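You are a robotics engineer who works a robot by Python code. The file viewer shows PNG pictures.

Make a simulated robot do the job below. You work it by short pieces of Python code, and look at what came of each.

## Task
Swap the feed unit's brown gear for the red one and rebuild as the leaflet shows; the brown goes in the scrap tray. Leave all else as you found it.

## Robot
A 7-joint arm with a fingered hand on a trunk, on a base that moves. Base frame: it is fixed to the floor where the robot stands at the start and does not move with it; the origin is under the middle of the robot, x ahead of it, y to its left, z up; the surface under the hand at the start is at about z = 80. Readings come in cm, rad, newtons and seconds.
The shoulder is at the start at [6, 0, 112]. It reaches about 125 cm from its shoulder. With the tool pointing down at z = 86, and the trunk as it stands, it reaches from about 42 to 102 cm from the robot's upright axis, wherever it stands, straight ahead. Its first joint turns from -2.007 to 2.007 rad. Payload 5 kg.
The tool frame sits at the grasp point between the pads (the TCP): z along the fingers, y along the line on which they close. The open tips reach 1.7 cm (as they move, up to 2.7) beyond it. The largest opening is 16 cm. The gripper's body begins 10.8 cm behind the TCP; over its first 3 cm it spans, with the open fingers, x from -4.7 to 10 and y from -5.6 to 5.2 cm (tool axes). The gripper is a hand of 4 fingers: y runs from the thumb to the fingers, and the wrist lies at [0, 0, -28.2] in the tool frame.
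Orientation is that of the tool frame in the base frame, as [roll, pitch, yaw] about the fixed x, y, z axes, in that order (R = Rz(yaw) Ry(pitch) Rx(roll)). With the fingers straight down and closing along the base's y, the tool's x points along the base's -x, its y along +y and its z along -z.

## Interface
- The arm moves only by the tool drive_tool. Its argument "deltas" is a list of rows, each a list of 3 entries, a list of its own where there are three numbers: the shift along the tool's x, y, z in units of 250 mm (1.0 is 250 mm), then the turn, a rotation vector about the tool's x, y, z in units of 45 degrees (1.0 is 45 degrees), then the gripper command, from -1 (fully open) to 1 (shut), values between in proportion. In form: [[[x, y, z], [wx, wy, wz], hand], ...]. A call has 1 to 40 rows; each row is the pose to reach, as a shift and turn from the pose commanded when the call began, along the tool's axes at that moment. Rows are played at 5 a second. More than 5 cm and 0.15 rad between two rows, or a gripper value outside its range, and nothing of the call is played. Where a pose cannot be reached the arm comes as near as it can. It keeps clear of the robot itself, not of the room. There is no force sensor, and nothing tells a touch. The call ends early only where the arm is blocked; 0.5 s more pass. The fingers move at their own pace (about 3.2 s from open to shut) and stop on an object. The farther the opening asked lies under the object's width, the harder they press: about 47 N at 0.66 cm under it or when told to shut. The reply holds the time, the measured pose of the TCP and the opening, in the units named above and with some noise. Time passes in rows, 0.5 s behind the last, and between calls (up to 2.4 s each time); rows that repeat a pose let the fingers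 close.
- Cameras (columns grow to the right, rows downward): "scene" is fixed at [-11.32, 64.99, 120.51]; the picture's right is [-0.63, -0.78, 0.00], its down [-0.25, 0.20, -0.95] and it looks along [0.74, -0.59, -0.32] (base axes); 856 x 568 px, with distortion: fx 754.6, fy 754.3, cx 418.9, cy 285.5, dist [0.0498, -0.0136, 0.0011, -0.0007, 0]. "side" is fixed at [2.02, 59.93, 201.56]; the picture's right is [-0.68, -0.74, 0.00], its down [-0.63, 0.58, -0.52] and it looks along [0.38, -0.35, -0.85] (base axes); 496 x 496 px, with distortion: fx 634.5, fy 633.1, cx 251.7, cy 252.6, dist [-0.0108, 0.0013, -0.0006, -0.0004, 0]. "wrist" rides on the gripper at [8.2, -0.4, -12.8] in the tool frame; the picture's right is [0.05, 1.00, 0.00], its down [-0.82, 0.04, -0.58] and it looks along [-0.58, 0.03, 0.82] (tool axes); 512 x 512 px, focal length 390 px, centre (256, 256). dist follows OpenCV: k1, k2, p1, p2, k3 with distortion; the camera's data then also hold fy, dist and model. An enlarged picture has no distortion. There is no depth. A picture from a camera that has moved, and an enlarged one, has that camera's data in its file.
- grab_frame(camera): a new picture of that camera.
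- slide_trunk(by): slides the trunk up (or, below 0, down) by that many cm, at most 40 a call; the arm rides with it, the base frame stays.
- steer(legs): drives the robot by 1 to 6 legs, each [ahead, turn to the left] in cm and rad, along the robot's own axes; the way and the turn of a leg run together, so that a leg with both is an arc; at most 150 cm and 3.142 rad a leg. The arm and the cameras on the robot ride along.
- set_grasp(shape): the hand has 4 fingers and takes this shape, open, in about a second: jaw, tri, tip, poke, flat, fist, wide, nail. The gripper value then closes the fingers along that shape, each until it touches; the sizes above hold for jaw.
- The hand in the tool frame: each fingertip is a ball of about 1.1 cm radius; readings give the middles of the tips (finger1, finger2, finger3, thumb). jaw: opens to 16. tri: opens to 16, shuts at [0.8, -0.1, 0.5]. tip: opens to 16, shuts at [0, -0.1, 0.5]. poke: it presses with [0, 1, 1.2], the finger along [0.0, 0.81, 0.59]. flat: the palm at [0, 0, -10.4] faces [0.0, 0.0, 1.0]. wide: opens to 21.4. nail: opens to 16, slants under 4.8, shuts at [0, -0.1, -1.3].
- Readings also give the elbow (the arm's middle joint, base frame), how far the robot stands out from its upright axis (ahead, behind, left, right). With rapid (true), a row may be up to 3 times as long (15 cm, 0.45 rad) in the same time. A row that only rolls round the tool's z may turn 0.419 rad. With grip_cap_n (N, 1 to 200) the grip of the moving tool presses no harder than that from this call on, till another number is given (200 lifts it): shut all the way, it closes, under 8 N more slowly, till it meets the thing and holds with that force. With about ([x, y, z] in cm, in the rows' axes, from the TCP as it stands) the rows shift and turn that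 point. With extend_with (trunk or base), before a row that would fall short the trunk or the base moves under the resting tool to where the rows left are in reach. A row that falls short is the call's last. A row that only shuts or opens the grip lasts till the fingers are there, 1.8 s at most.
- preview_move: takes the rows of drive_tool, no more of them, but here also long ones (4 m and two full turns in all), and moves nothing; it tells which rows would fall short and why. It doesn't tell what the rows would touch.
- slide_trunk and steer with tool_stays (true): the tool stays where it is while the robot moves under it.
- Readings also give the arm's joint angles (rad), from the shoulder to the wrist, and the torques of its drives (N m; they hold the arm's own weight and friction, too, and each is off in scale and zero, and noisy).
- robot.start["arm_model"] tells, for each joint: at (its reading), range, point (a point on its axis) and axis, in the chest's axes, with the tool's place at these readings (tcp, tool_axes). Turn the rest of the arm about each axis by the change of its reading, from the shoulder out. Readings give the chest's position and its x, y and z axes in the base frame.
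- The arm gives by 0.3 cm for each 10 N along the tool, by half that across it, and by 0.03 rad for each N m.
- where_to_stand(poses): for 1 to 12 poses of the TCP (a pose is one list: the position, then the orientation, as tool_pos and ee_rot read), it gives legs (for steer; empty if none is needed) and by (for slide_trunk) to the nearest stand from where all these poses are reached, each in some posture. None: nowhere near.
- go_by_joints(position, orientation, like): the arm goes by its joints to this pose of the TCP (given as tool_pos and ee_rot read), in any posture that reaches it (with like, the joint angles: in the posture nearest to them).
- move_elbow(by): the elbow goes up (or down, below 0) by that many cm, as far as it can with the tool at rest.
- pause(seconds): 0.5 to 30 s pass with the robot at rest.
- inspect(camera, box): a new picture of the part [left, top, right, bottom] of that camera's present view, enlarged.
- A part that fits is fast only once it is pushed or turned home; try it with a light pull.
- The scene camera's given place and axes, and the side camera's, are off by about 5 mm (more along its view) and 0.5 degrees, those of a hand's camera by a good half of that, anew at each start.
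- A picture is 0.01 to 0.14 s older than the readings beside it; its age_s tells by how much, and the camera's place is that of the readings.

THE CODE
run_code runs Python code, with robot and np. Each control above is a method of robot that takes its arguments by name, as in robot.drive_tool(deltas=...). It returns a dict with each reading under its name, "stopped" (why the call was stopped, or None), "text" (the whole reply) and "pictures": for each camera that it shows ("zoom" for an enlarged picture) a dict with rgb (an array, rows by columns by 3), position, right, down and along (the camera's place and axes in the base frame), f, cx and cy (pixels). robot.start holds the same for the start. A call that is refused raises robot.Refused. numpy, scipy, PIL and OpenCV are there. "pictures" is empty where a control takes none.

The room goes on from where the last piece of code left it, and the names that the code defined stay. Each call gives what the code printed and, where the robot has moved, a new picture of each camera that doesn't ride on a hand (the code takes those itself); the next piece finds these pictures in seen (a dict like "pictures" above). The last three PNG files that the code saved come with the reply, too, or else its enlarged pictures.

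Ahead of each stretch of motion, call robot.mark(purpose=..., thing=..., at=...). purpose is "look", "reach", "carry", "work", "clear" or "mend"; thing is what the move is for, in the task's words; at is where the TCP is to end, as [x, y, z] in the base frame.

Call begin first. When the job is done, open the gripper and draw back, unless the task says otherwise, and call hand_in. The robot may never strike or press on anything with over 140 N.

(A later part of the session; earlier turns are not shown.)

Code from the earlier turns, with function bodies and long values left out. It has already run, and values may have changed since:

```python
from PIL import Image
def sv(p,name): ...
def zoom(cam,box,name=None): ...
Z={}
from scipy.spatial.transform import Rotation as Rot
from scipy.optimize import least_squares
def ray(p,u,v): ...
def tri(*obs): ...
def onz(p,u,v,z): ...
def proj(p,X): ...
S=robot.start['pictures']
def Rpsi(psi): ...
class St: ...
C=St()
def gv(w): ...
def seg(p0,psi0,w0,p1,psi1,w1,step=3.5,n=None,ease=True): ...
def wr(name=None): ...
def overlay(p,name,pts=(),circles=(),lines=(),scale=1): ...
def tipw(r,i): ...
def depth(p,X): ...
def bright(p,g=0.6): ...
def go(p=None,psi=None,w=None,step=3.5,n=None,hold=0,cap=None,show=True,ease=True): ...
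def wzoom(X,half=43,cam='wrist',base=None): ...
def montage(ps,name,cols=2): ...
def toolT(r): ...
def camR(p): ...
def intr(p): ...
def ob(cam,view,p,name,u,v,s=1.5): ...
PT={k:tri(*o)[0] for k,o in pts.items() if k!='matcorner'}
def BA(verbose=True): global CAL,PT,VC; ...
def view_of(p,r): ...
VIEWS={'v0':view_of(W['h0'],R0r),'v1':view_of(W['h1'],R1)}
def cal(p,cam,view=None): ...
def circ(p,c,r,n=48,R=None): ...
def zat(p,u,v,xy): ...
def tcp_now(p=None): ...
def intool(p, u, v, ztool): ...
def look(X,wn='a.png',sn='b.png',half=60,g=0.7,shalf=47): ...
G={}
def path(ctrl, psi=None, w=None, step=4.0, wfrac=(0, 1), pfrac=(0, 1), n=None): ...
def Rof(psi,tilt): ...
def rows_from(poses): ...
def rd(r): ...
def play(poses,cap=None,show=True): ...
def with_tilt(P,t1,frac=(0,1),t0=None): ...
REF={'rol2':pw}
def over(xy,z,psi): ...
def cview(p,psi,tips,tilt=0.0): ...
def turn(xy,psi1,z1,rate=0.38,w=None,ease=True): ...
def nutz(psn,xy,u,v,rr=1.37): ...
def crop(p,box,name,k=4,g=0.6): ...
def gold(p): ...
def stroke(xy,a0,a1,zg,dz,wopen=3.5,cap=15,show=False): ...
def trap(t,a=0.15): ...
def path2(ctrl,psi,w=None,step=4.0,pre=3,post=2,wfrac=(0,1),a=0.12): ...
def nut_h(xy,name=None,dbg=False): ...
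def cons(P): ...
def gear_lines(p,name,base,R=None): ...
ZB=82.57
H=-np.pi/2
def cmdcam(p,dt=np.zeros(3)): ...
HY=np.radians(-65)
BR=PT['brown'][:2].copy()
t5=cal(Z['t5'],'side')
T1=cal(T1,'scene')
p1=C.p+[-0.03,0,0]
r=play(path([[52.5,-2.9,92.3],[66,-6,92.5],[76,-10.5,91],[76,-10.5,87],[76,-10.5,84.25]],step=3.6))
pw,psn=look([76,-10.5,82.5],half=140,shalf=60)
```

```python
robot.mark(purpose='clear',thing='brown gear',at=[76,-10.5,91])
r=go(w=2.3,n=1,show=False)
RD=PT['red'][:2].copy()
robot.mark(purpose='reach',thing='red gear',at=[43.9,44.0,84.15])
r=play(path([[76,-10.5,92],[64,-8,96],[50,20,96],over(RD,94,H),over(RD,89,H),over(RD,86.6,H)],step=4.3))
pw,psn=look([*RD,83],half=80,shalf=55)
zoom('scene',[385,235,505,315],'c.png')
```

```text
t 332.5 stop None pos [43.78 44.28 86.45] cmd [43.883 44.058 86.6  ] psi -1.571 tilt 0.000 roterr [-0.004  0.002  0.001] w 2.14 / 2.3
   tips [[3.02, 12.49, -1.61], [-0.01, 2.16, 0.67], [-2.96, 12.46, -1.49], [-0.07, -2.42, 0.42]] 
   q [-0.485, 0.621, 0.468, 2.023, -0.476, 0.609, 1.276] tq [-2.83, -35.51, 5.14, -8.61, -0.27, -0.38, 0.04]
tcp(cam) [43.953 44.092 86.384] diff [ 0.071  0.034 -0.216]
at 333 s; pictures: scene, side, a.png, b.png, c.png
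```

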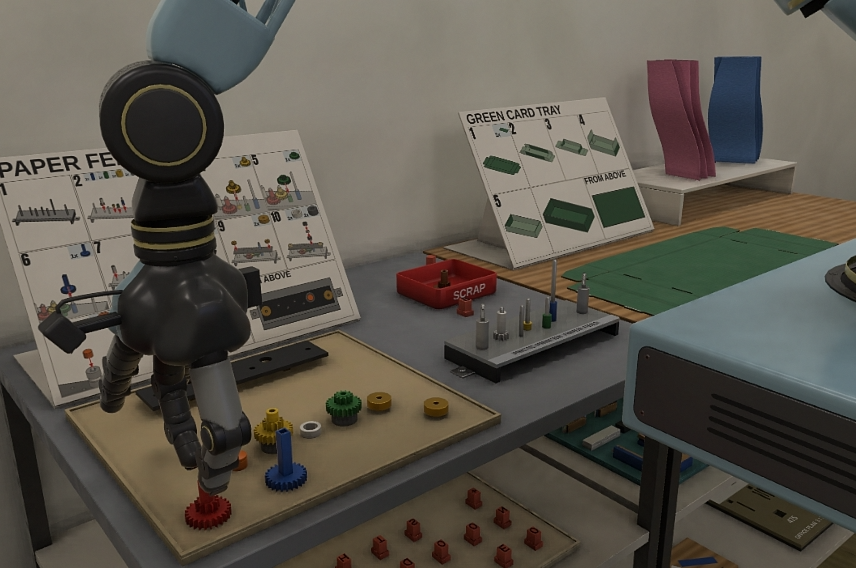

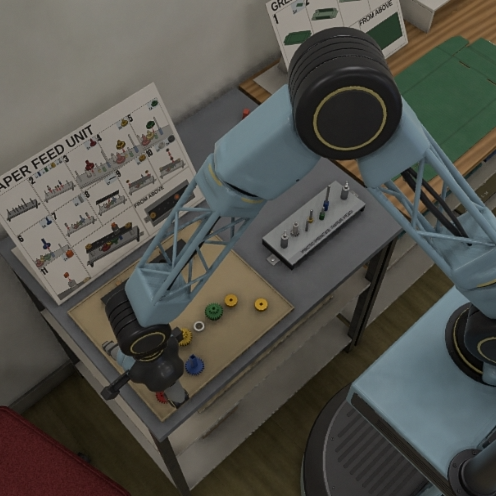

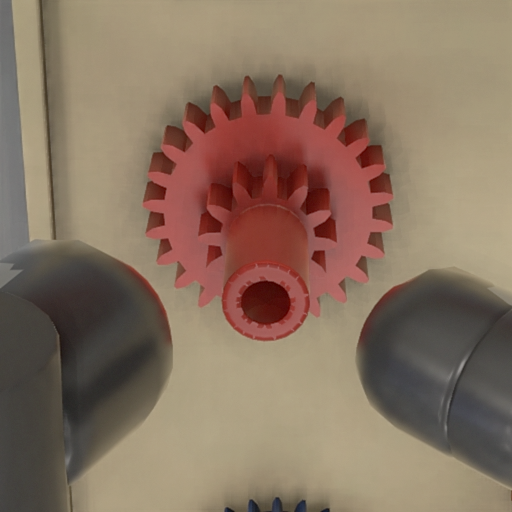

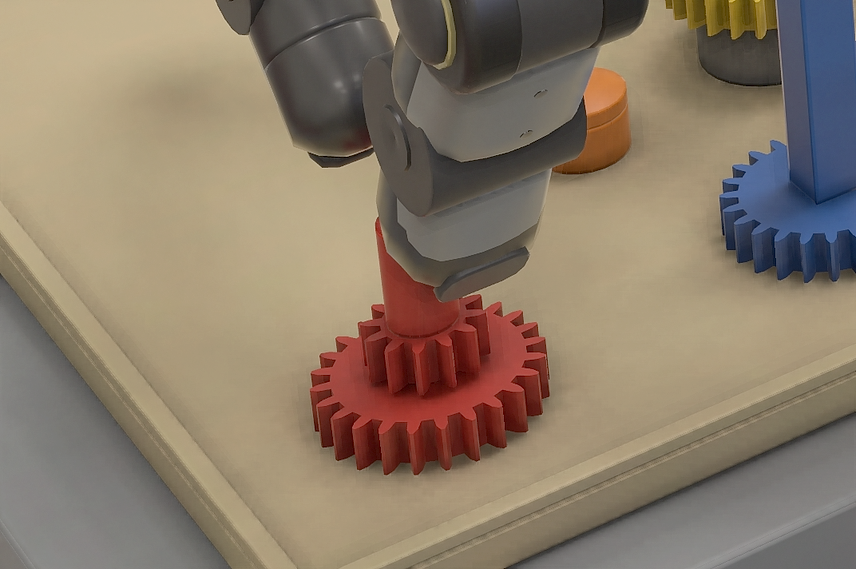

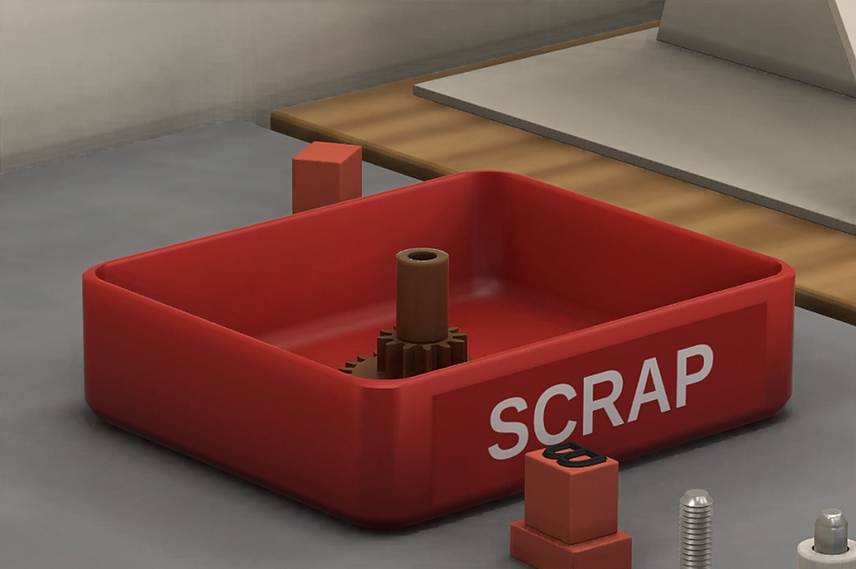

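```python
VIEWS['v17']=cview(C.p,C.psi,r['fingertips']); ob('wrist','v17',pw,'red',266,302,1.0)
BA(verbose=False); SB=cal(S['scene'],'scene'); TB=cal(S['side'],'side')
print(PT['red'],VC['v17'][0]-C.p,PT['brown'],PT['white'],CAL['mount'][0])
x=intool(pw,266,302,C.p[2]-PT['red'][2]); print('red in tool',x,'gap',intool(pw,264.5,350,0.5),'brown held',intool(REF['brown_up'][0],260,353,-0.17))
p1=C.p+Rpsi(H)@np.array([x[0]-0.02,x[1]+0.06,0]); p1[2]=PT['red'][2]-0.25; print(p1)
P=seg(C.p,H,C.w,p1,H,C.w,n=4)+[(p1,H,C.w)]
r=play(P,show=False)
pw,psn=look([*RD,83.5],half=80,shalf=55,wn='c.png',sn=None)
r=go(w=0,n=1,cap=12)
G['red']=(C.p.copy(),C.psi)
pw,psn=look([*RD,83.5],half=80,shalf=55)
```

```text
[43.828 43.992 84.445] [-0.018  0.028 -0.014] [51.568 -2.925 86.887] [52.8   -0.469 86.889] [  7.897  -0.163 -12.892]
red in tool [-0.103 -0.035  2.155] gap [ 0.109 -0.039  0.5  ] brown held [-0.152  0.05  -0.17 ]
[43.907 43.934 84.195]
tcp(cam) [43.91  44.027 84.117] diff [ 0.003  0.093 -0.079]
t 335.3 stop None pos [44.01 44.12 84.19] cmd [43.907 43.934 84.195] psi -1.571 tilt 0.000 roterr [-0.004  0.002  0.001] w 0.64 / 0.0
   tips [[2.92, 11.24, -0.48], [-0.05, 1.37, 0.61], [-3.0, 11.12, -0.47], [0.01, -1.6, 0.35]] 
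   q [-0.497, 0.656, 0.45, 2.026, -0.513, 0.572, 1.306] tq [-2.21, -35.15, 4.76, -8.4, -0.04, -0.27, -0.05]
tcp(cam) [43.914 44.048 84.116] diff [ 0.006  0.114 -0.079]
at 335 s; pictures: scene, side, c.png, a.png, b.png
```

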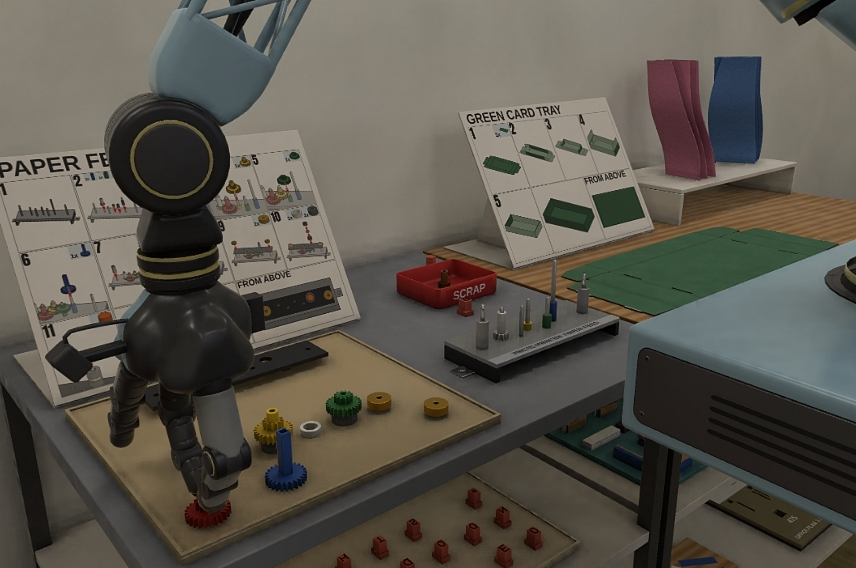

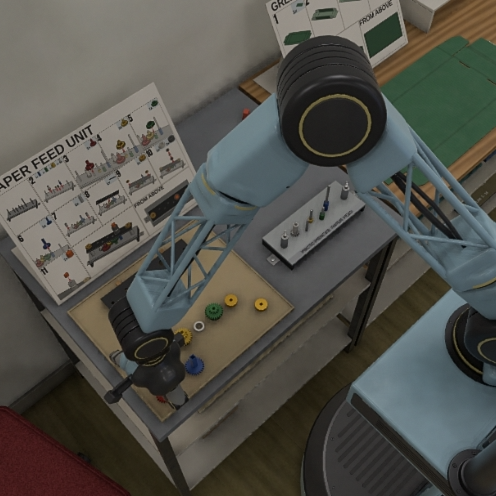

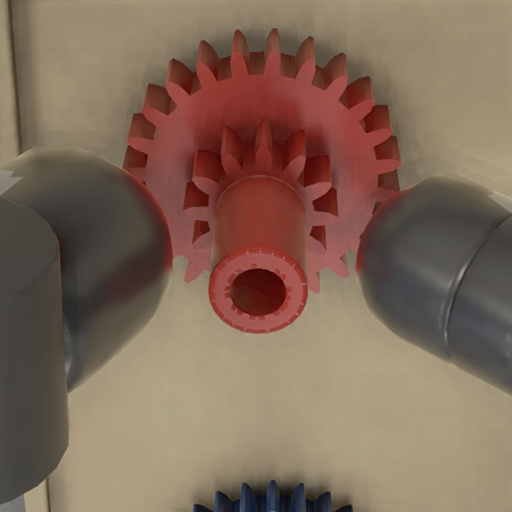

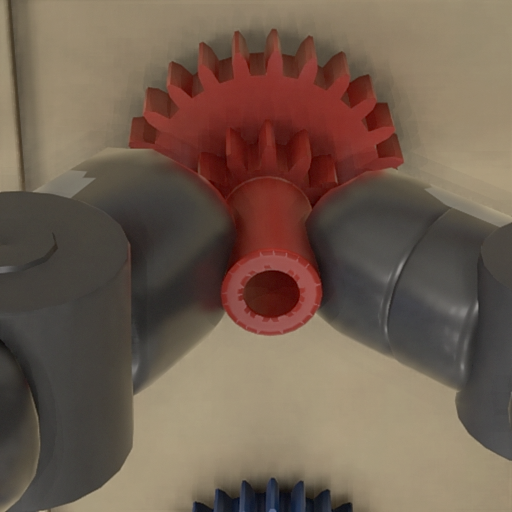

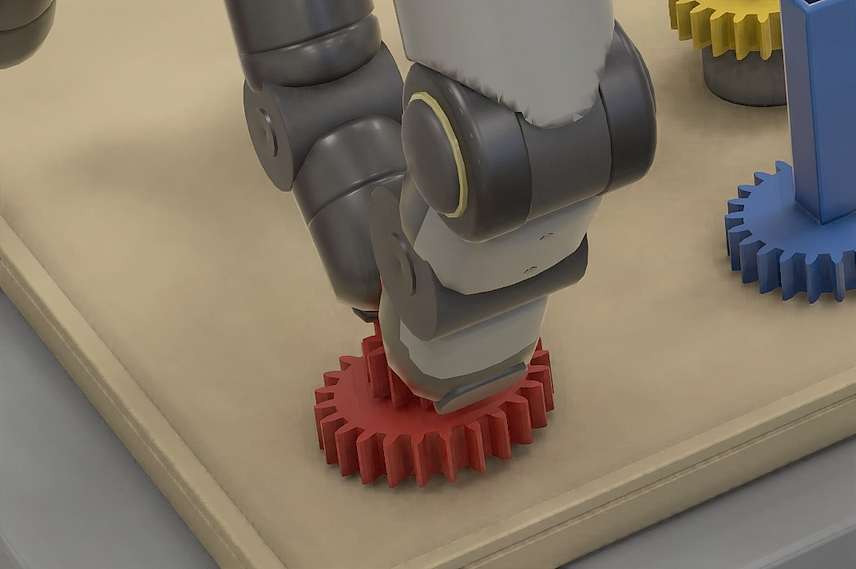

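```python
robot.mark(purpose='carry',thing='red gear',at=[51.6,-2.93,86.0])
BR=PT['brown'][:2].copy()
r=play(path([[*C.p[:2],91],[45,38,94],[51.6,6,94],[*BR,93.5],[*BR,90.85]],step=4.0))
def look2(X,half=80,shalf=47,g=0.7,k=2,sbox=(230,90,630,470)):
    b=cmdcam(wr()); pw=cmdcam(wzoom(X,half,'wrist',b)); psn=cal(wzoom(X,shalf,'scene',SB),'scene')
    crop(pw,(0,0,512,512),'a.png',k=k,g=g); crop(psn,sbox,'b.png',k=k+1,g=g); return pw,psn
pw,psn=look2([51.9,-2.2,88],half=105)
```

```text
t 340.2 stop None pos [51.59 -2.76 90.81] cmd [51.568 -2.925 90.85 ] psi -1.571 tilt 0.000 roterr [-0.004  0.002  0.001] w 0.63 / 0.0
   tips [[2.95, 9.35, 0.39], [-0.05, 1.37, 0.61], [-3.02, 9.88, 0.32], [0.01, -1.6, 0.35]] 
   q [0.483, 0.367, 0.476, 2.323, -0.344, 0.517, 0.265] tq [-1.77, -25.54, 2.28, -7.76, -0.13, -0.38, 0.07]
at 340 s; pictures: scene, side, a.png, b.png
```

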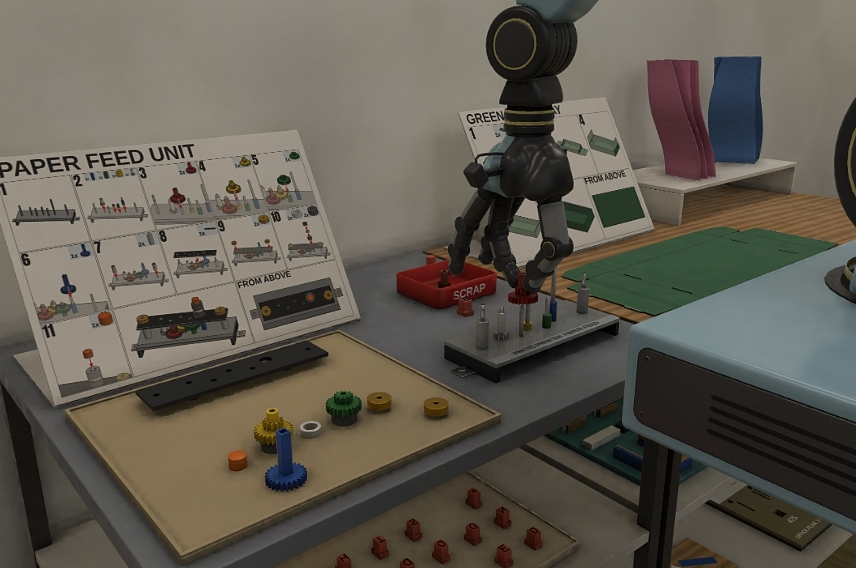

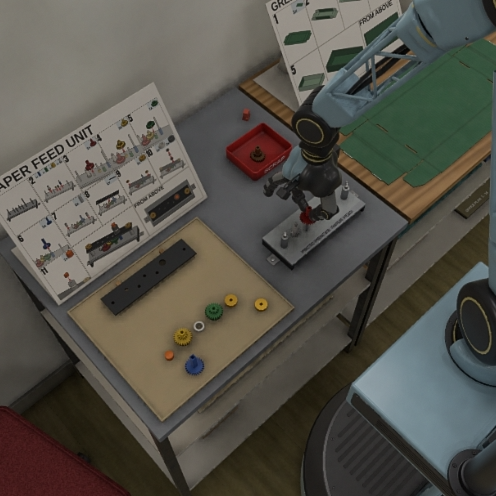

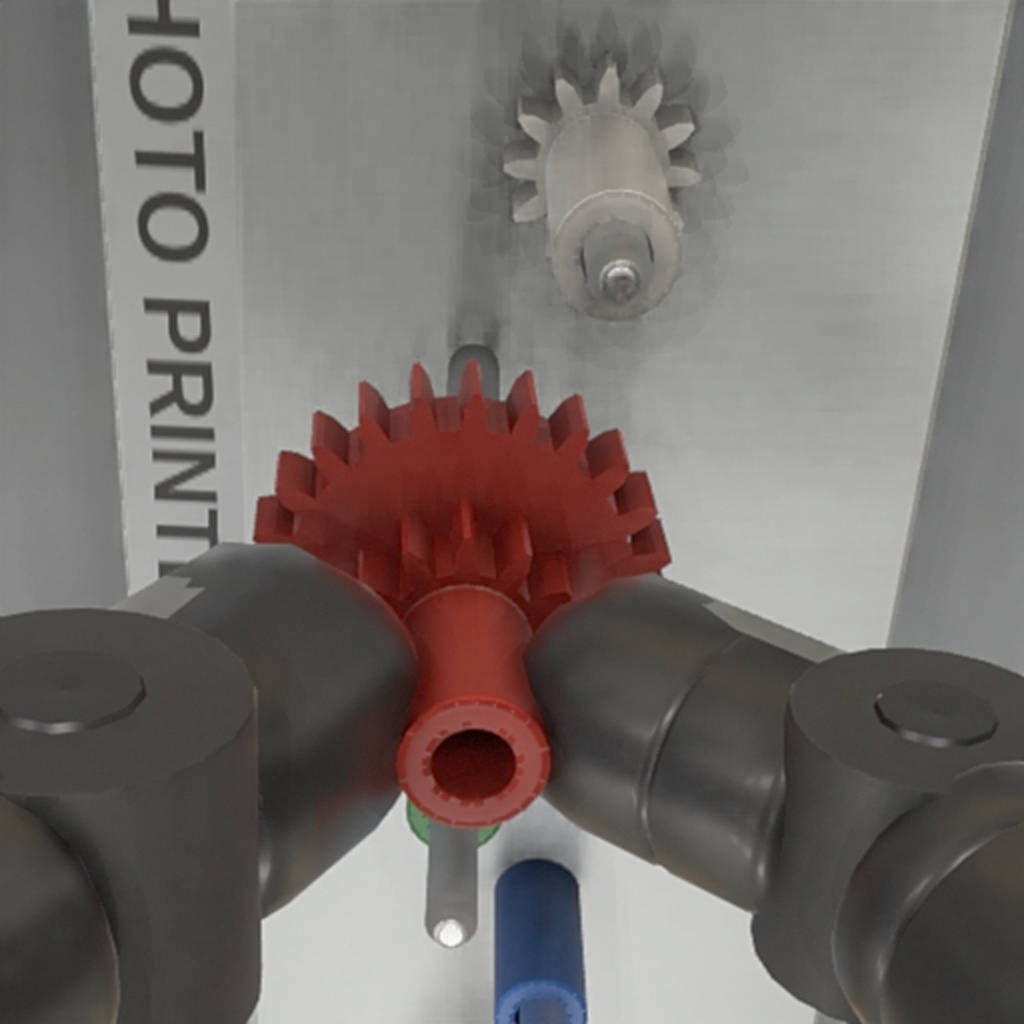

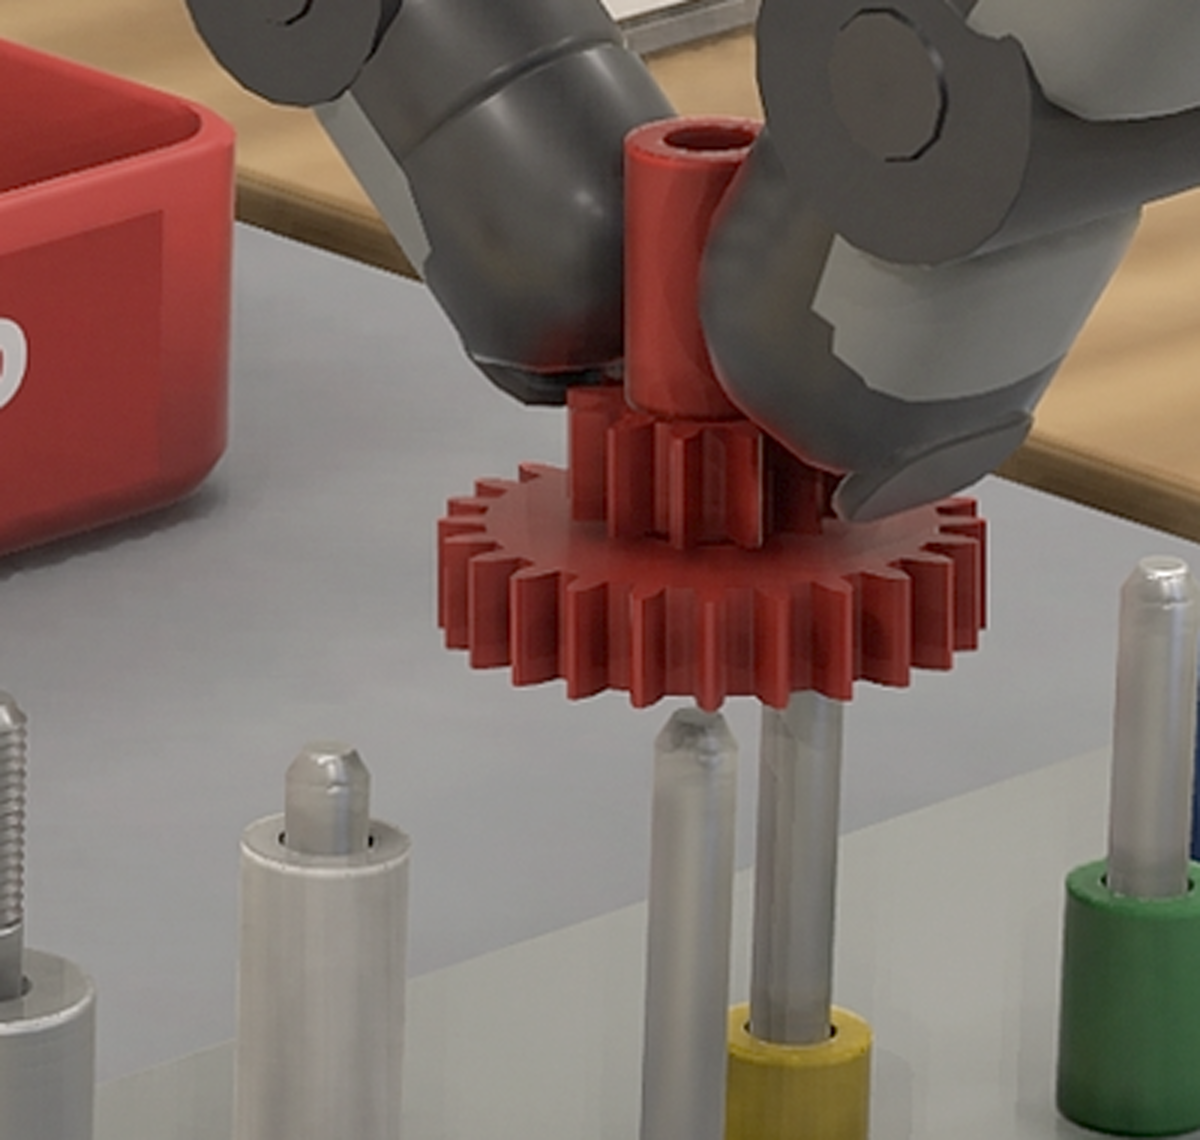

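```python
def w2(u,v,k=2): return ((u+0.5)/k-0.5,(v+0.5)/k-0.5)
def s3(u,v,k=3,o=(230,90)): return ((u+0.5)/k-0.5+o[0],(v+0.5)/k-0.5+o[1])
def refine(pw,obs,sig=0.05):
    # shift the wrist camera so that known points fit
    def f(x):
        q=dict(pw); q['position']=pw['position']+x
        return np.concatenate([(proj(q,X)-np.array(uv))/1.0 for X,uv in obs]+[x/sig])
    s=least_squares(f,np.zeros(3)); q=dict(pw); q['position']=pw['position']+s.x
    print('cam shift',s.x,'res',s.fun[:-3]); return q,s.x
def tipsof(base,R,rr,z,n,ph):
    a=ph+np.arange(n)*2*np.pi/n
    return np.array(base)+(R@np.array([rr*np.cos(a),rr*np.sin(a),np.full(n,z)])).T
def fit_gear(base0,axis_obs,tip_obs,fix=False,rr=1.92,n=24):
    # axis_obs: (cam,uv,height); tip_obs: (cam,uv,height[,r,n,dphase])
    best=None
    for ph0 in np.arange(4)*2*np.pi/n/4:
        def f(x):
            R=Rot.from_rotvec([x[3],x[4],0]).as_matrix(); b=x[:3]; o=[]
            for cam,uv,hh in axis_obs: o+=list((proj(cam,b+R@[0,0,hh])-uv)*2)
            for cam,uv,hh in tip_obs:
                T=tipsof(b,R,x[6],hh,n,x[5]); e=np.array([proj(cam,t) for t in T])-uv
                o+=list(e[np.argmin((e**2).sum(1))])
            o.append((x[6]-rr)/0.02)
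            if fix: o+=list((x[:2]-np.array(base0[:2]))/0.03)+[(x[2]-base0[2])/0.02,x[3]/0.003,x[4]/0.003]
            return np.array(o)
        s=least_squares(f,np.r_[base0,0,0,ph0,rr],loss='soft_l1',x_scale=[1,1,1,.3,.3,.3,1])
        if best is None or s.cost<best.cost: best=s
    x=best.x; x[5]%=2*np.pi/n
    print('base',x[:3],'tilt(deg about x,y)',np.degrees(x[3:5]),'phase deg %.2f'%np.degrees(x[5]),'r %.3f'%x[6],'rms %.2f'%np.sqrt(np.mean(best.fun**2)))
    return x
q,dq=refine(pw,[(PT['white'],w2(620,279)),(PT['green'],w2(451,932))])
wb=[(474,360),(418,363),(364,383),(318,412),(282,451),(260,498),(530,372),(580,395),(618,431),(645,474)]
wt=[(533,412),(585,435),(626,471),(655,513),(667,562),(363,422),(315,450),(279,491),(257,537)]
sb=[(711,712),(780,708),(845,700),(902,685),(947,668),(638,707),(574,697),(517,684),(475,666)]
st=[(709,601),(780,597),(844,588),(902,574),(639,598),(572,589),(516,575),(474,558)]
xr=fit_gear([*BR,87.5],[(q,w2(473,764),3.6),(psn,s3(710,138),3.6)],[(q,w2(*a),0) for a in wb]+[(q,w2(*a),0.8) for a in wt]+[(psn,s3(*a),0) for a in sb]+[(psn,s3(*a),0.8) for a in st])
xw=fit_gear([*PT['white'][:2],ZB],[],[(q,w2(*a),0.8) for a in [(611,68),(560,80),(659,85),(693,125),(700,176),(520,117),(504,167),(516,217)]],fix=True,rr=1.02,n=12)
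print('pin in scene',proj(psn,PT['brown']),s3(697,715),' green',proj(psn,PT['green']),s3(1163,566),'white',proj(psn,PT['white']),s3(330,749))
def mesh_phase(cw,cp,php):
    # phase that a 24-tooth wheel at cw needs against a 12-tooth pinion at cp with phase php
    al=np.arctan2(cp[1]-cw[1],cp[0]-cw[0])
    return (al+(np.pi-12*(php-al-np.pi))/24)%(2*np.pi/24)
need=mesh_phase(BR,PT['white'],xw[5]); print('need',np.degrees(need))
```

```text
cam shift [ 0.018 -0.051  0.037] res [ 0.136  0.057 -0.033  0.499]
base [51.459 -2.93  87.586] tilt(deg about x,y) [0.03  3.029] phase deg 12.81 r 1.896 rms 0.70
base [52.801 -0.483 82.571] tilt(deg about x,y) [ 0.01 -0.  ] phase deg 0.29 r 1.018 rms 0.23
pin in scene [462.247 327.886] (462.0, 328.0)  green [617.093 277.439] (617.3333333333333, 278.33333333333337) white [339.449 338.418] (339.6666666666667, 339.33333333333337)
need 12.410925337863452
at 340 s; pictures: none, as the robot has not moved
```

```python
def Rof(psi,tilt):
    t=np.atleast_1d(np.array(tilt,float)); t=np.r_[t,0.0][:2]
    return Rpsi(psi)@Rot.from_rotvec([-t[0],-t[1],0]).as_matrix()
def T2(t): return np.r_[np.atleast_1d(np.array(t,float)),0.0][:2]
def rows_from(poses):
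    R0=Rof(C.psi,C.tilt); out=[]
    for q in poses:
        p,psi,w=q[:3]; tl=q[3] if len(q)>3 else C.tilt
        d=R0.T@(np.array(p)-C.p)/25.0
        if not np.any(T2(tl)) and not np.any(T2(C.tilt)): rv=np.array([0,0,-(psi-C.psi)])
        else: rv=Rot.from_matrix(R0.T@Rof(psi,tl)).as_rotvec()
        out.append([[float(x) for x in d],[float(x) for x in rv/(np.pi/4)],gv(w)])
    return out
def rd(r):
    e=Rot.from_euler('xyz',r['ee_rot']).as_matrix()
    err=Rot.from_matrix(e@Rof(C.psi,C.tilt).T).as_rotvec()
    print('t',r['time_s'],'stop',r['stopped'],'pos',np.array(r['tool_pos']),'cmd',C.p,'psi %.3f'%C.psi,'tilt',T2(C.tilt),'roterr',err,'w',r['grip_width'],'/',round(C.w,2))
    print('   tips',r['fingertips'],'\n   tq',r['joint torques'])
def with_tilt(P,t1,frac=(0,1),t0=None):
    t0=T2(C.tilt if t0 is None else t0); t1=T2(t1); n=len(P); o=[]
    for i,q in enumerate(P):
        t=np.clip(((i+1)/n-frac[0])/(frac[1]-frac[0]),0,1); o.append((*q[:3],t0+(t1-t0)*t*t*(3-2*t) if t<1 else t1))
    return o
class Held: pass
def hold(base,Rg):
    R=Rof(C.psi,C.tilt); h=Held(); h.b=R.T@(np.array(base)-C.p); h.R=R.T@Rg; return h
def aim(h,base,yaw):
    # commanded pose that stands the held part upright at base, turned by yaw against its own frame
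    R=Rot.from_rotvec([0,0,yaw]).as_matrix()@h.R.T
    s=least_squares(lambda x: Rot.from_matrix(Rof(x[0],x[1:]).T@R).as_rotvec(),np.r_[C.psi,T2(C.tilt)])
    return (np.array(base)-R@h.b,float(s.x[0]),C.w,s.x[1:].copy())
def lin(q1,n,q0=None):
    q0=(C.p,C.psi,C.w,T2(C.tilt)) if q0 is None else q0
    return [(q0[0]+(q1[0]-q0[0])*t,q0[1]+(q1[1]-q0[1])*t,q0[2]+(q1[2]-q0[2])*t,T2(q0[3])+(T2(q1[3])-T2(q0[3]))*t) for t in np.arange(1,n+1)/n]
def wrap(a,per): return (a+per/2)%per-per/2
hg=hold(xr[:3],Rot.from_rotvec([xr[3],xr[4],0]).as_matrix()); yaw=wrap(need-xr[5],2*np.pi/24)
q1=aim(hg,[*BR,87.15],yaw); q2=aim(hg,[*BR,86.35],yaw); print(q1)
robot.mark(purpose='work',thing='red gear',at=[float(v) for v in aim(hg,[*BR,ZB],yaw)[0]])
r=play(lin(q1,3)+lin(q2,3,q1))
pw,psn=look2([51.9,-2.2,87],half=105)
```

```text
(array([51.505, -2.917, 90.415]), -1.5777559160090373, np.float64(0.0), array([0.053, 0.001]))
t 341.9 stop None pos [51.49 -2.76 89.69] cmd [51.505 -2.917 89.615] psi -1.578 tilt [0.053 0.001] roterr [-0.002 -0.005  0.003] w 0.63 / 0.0
   tips [[2.95, 9.35, 0.39], [-0.05, 1.37, 0.61], [-3.02, 9.88, 0.32], [0.01, -1.6, 0.35]] 
   tq [-1.95, -23.97, 3.1, -8.01, -0.16, -0.47, -0.02]
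at 342 s; pictures: scene, side, a.png, b.png
```

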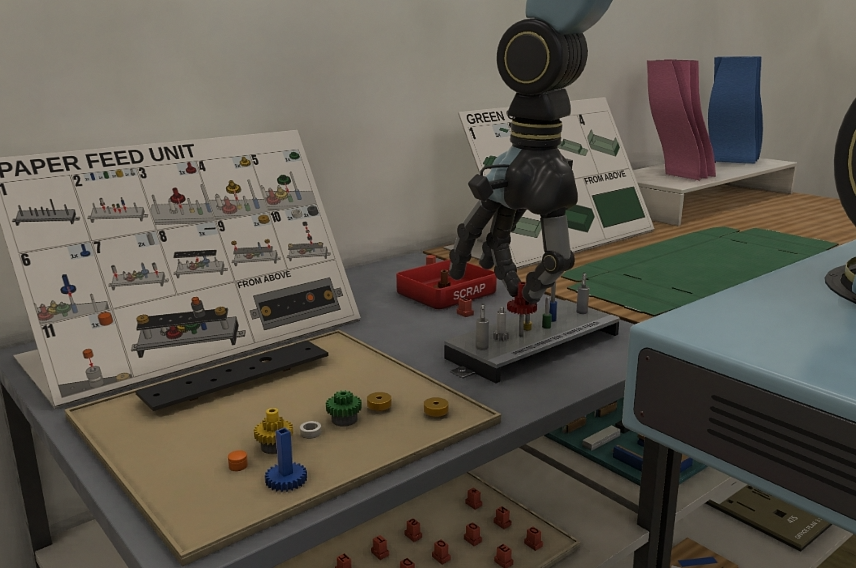

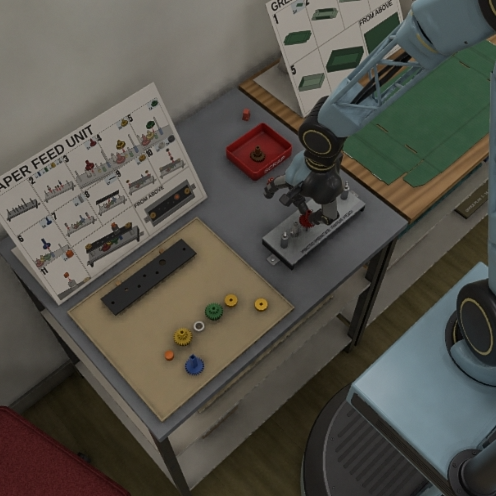

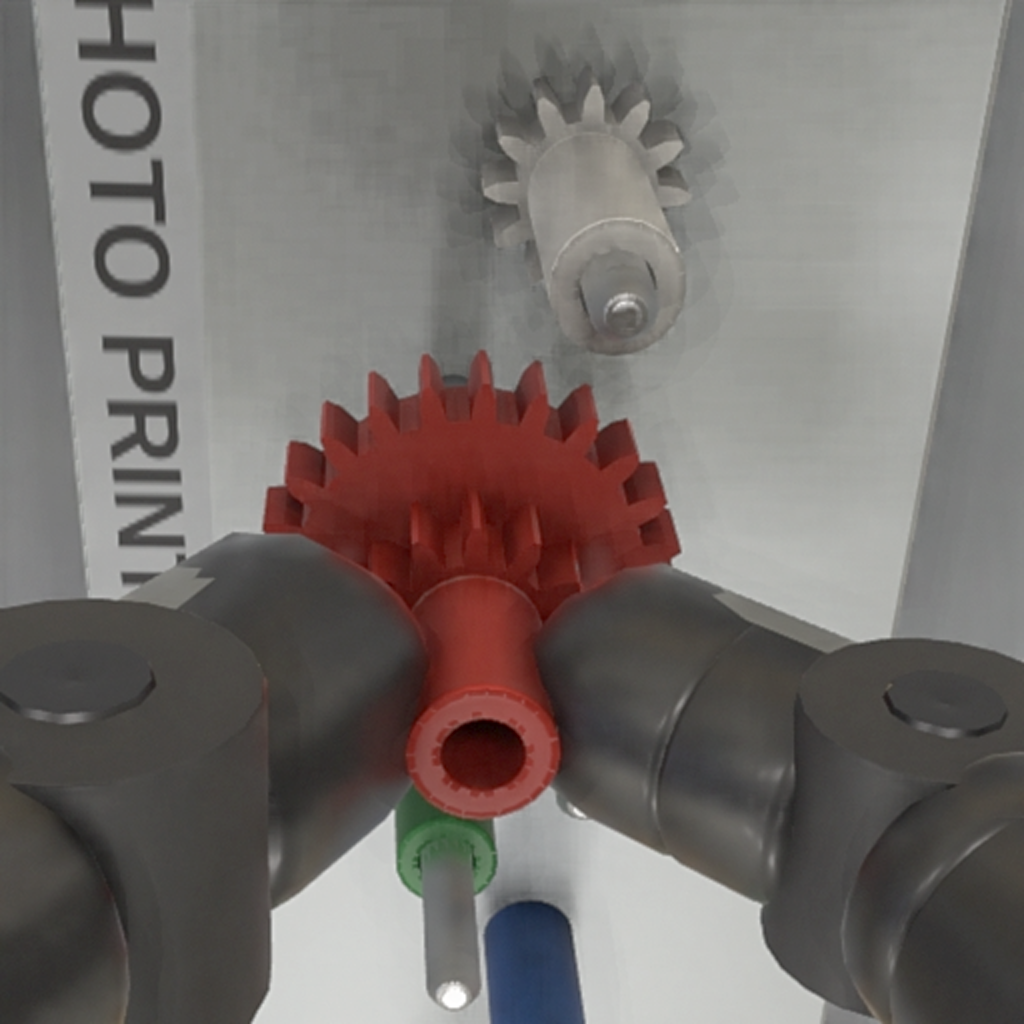

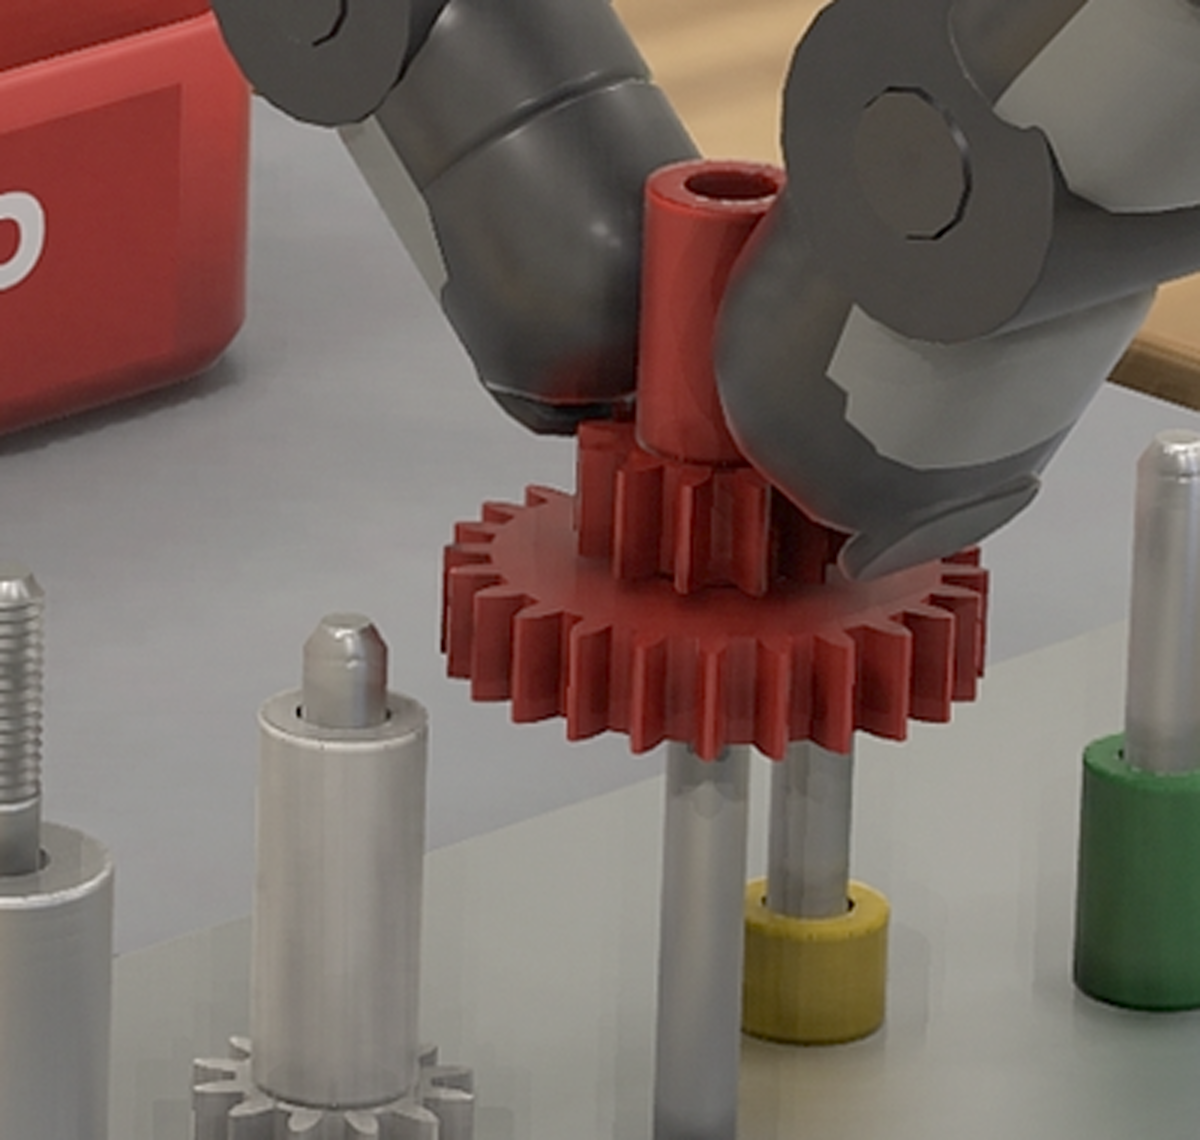

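```python
q3=aim(hg,[*BR,83.6],yaw); q4=aim(hg,[*BR,ZB],yaw)
r=play(lin(q3,5)+lin(q4,4,q3))
pw,psn=look2([51.9,-2.2,84],half=105)
def draw_gear(p,name,base,R=None,phase=None,out='c.png',k=3,box=(230,90,630,470),extra=()):
    L=gear_lines(p,name,base,R)+list(extra); overlay(bright(p,0.7),out,lines=L,scale=k)
    Image.open(out).crop([k*b for b in box]).save(out)
draw_gear(psn,'red',[*BR,ZB])
```

```text
t 344.2 stop None pos [51.52 -2.84 85.78] cmd [51.505 -2.917 85.835] psi -1.578 tilt [0.053 0.001] roterr [-0.002 -0.005  0.003] w 0.63 / 0.0
   tips [[2.95, 9.35, 0.39], [-0.05, 1.37, 0.61], [-3.02, 9.88, 0.32], [0.03, -1.48, 0.41]] 
   tq [-1.93, -26.15, 1.74, -6.67, -0.1, -0.46, -0.04]
at 344 s; pictures: scene, side, a.png, b.png, c.png
```

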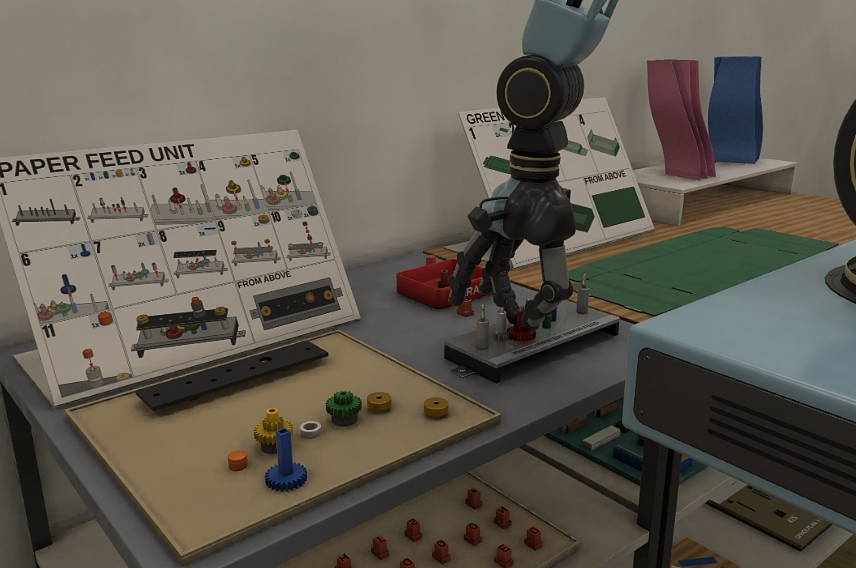

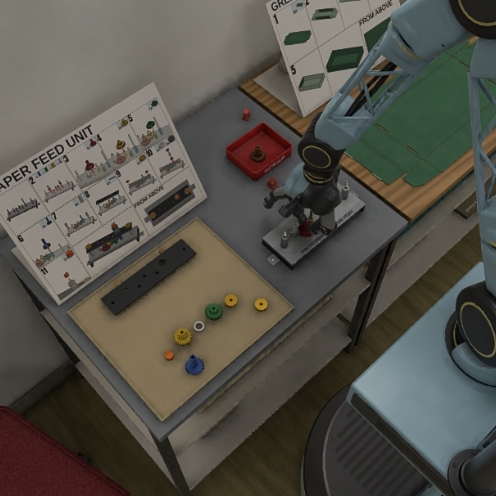

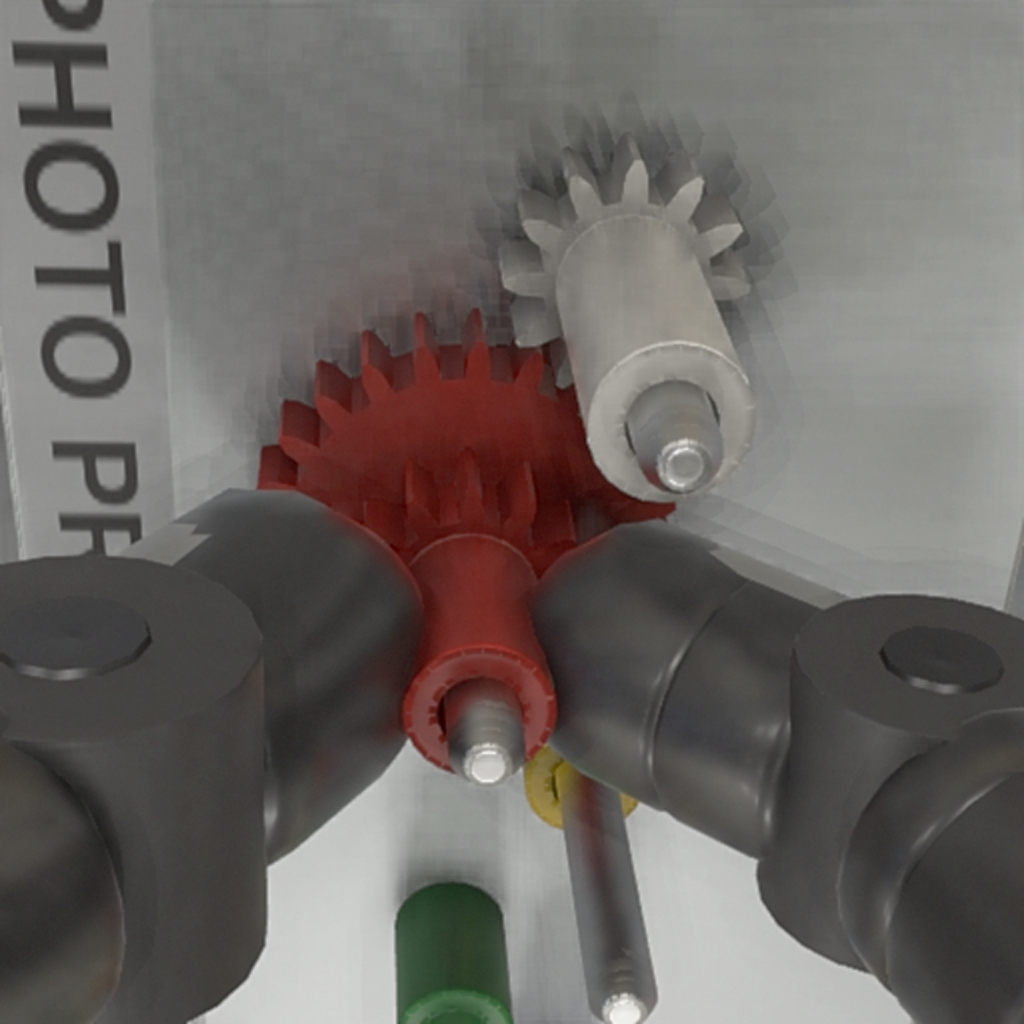

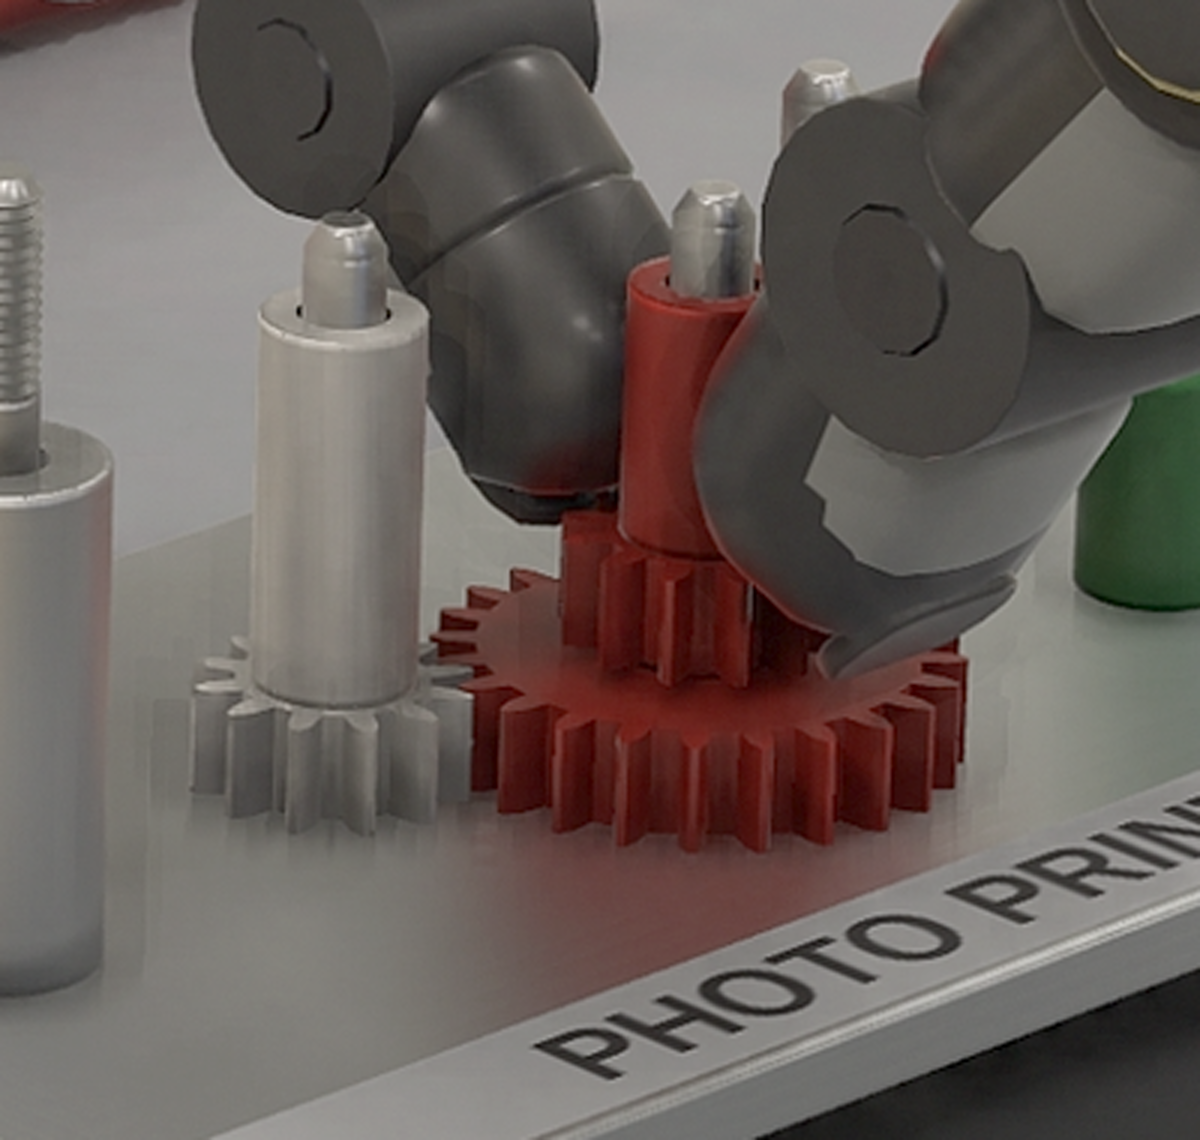

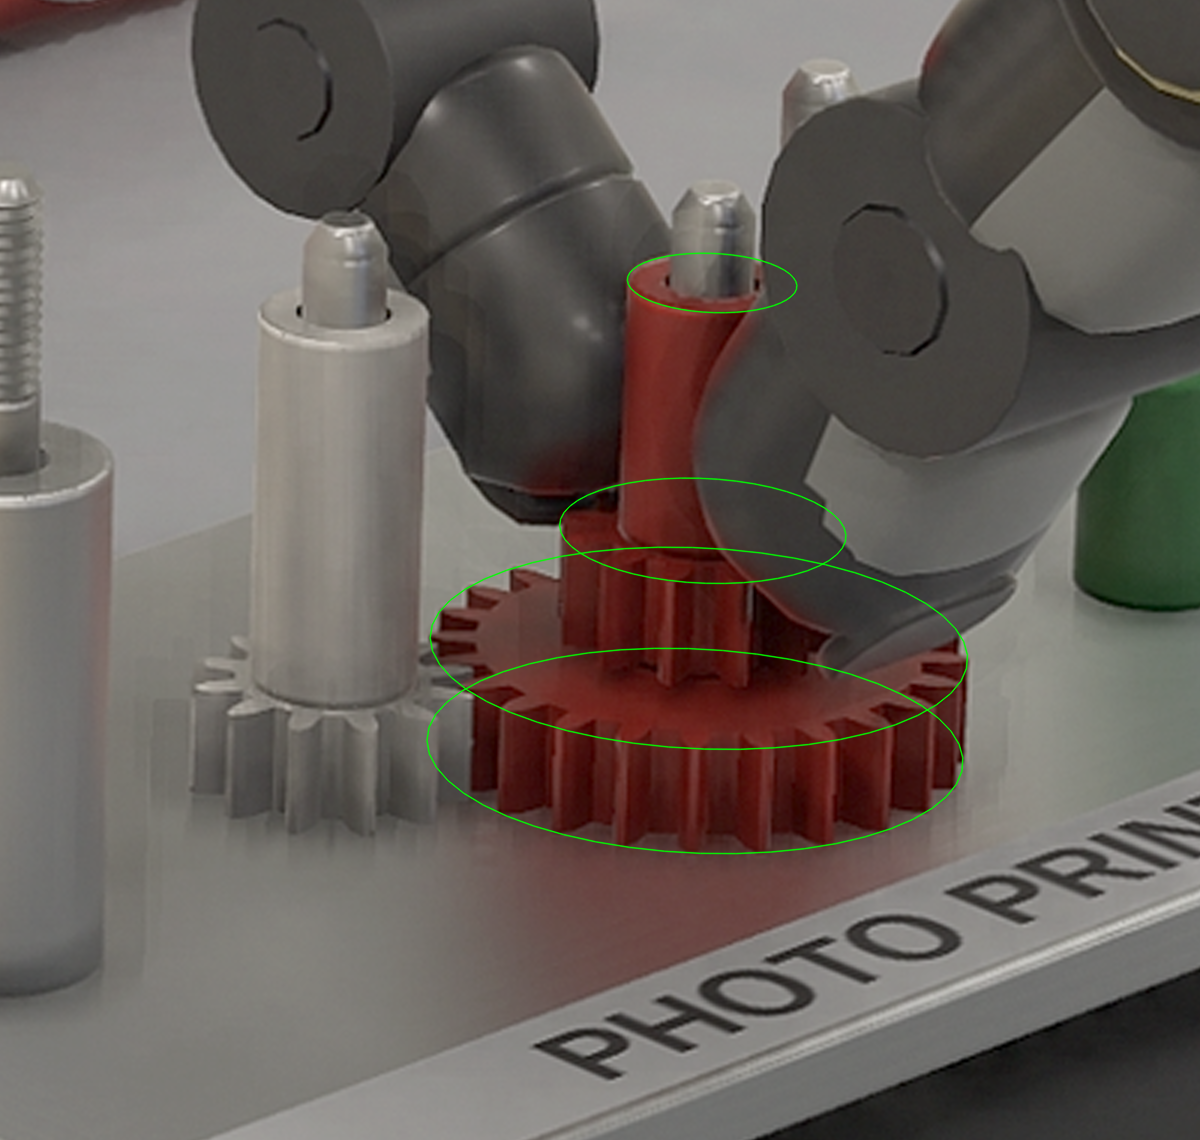

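```python
robot.mark(purpose='clear',thing='red gear',at=[51.5,-2.9,91])
r=go(w=2.2,n=1,show=False)
pY=G['yellow_mat'][0]+Rpsi(HY)@np.array([-0.12,0.05,0]); pY[2]=83.13
robot.mark(purpose='reach',thing='yellow gear',at=[float(v) for v in pY])
P=with_tilt(path([[*C.p[:2],91],[51.4,2,94],[50.4,28,93],[*pY[:2],91],pY+[0,0,4],pY],psi=HY,w=4.7,pfrac=(0.25,0.7),wfrac=(0.2,0.6)),0.0,(0.2,0.6))
r=play(P)
pw,psn=look([*pY[:2],83],half=80,shalf=55)
Z['r1']=cal(wzoom([*BR,84.5],47,'scene',SB),'scene'); crop(Z['r1'],(230,90,630,470),'c.png',k=3,g=0.6)
```

```text
t 350.2 stop None pos [50.37 34.19 83.19] cmd [50.354 34.088 83.13 ] psi -1.134 tilt [0. 0.] roterr [-0.001  0.005  0.003] w 4.51 / 4.7
   tips [[2.99, 12.14, -1.14], [0.02, 3.42, 0.63], [-2.97, 12.44, -1.5], [0.02, -3.64, 0.42]] 
   tq [-2.21, -34.24, 4.46, -7.76, -0.09, -0.48, 0.07]
tcp(cam) [50.427 34.247 83.051] diff [ 0.072  0.159 -0.079]
at 350 s; pictures: scene, side, a.png, b.png, c.png
```

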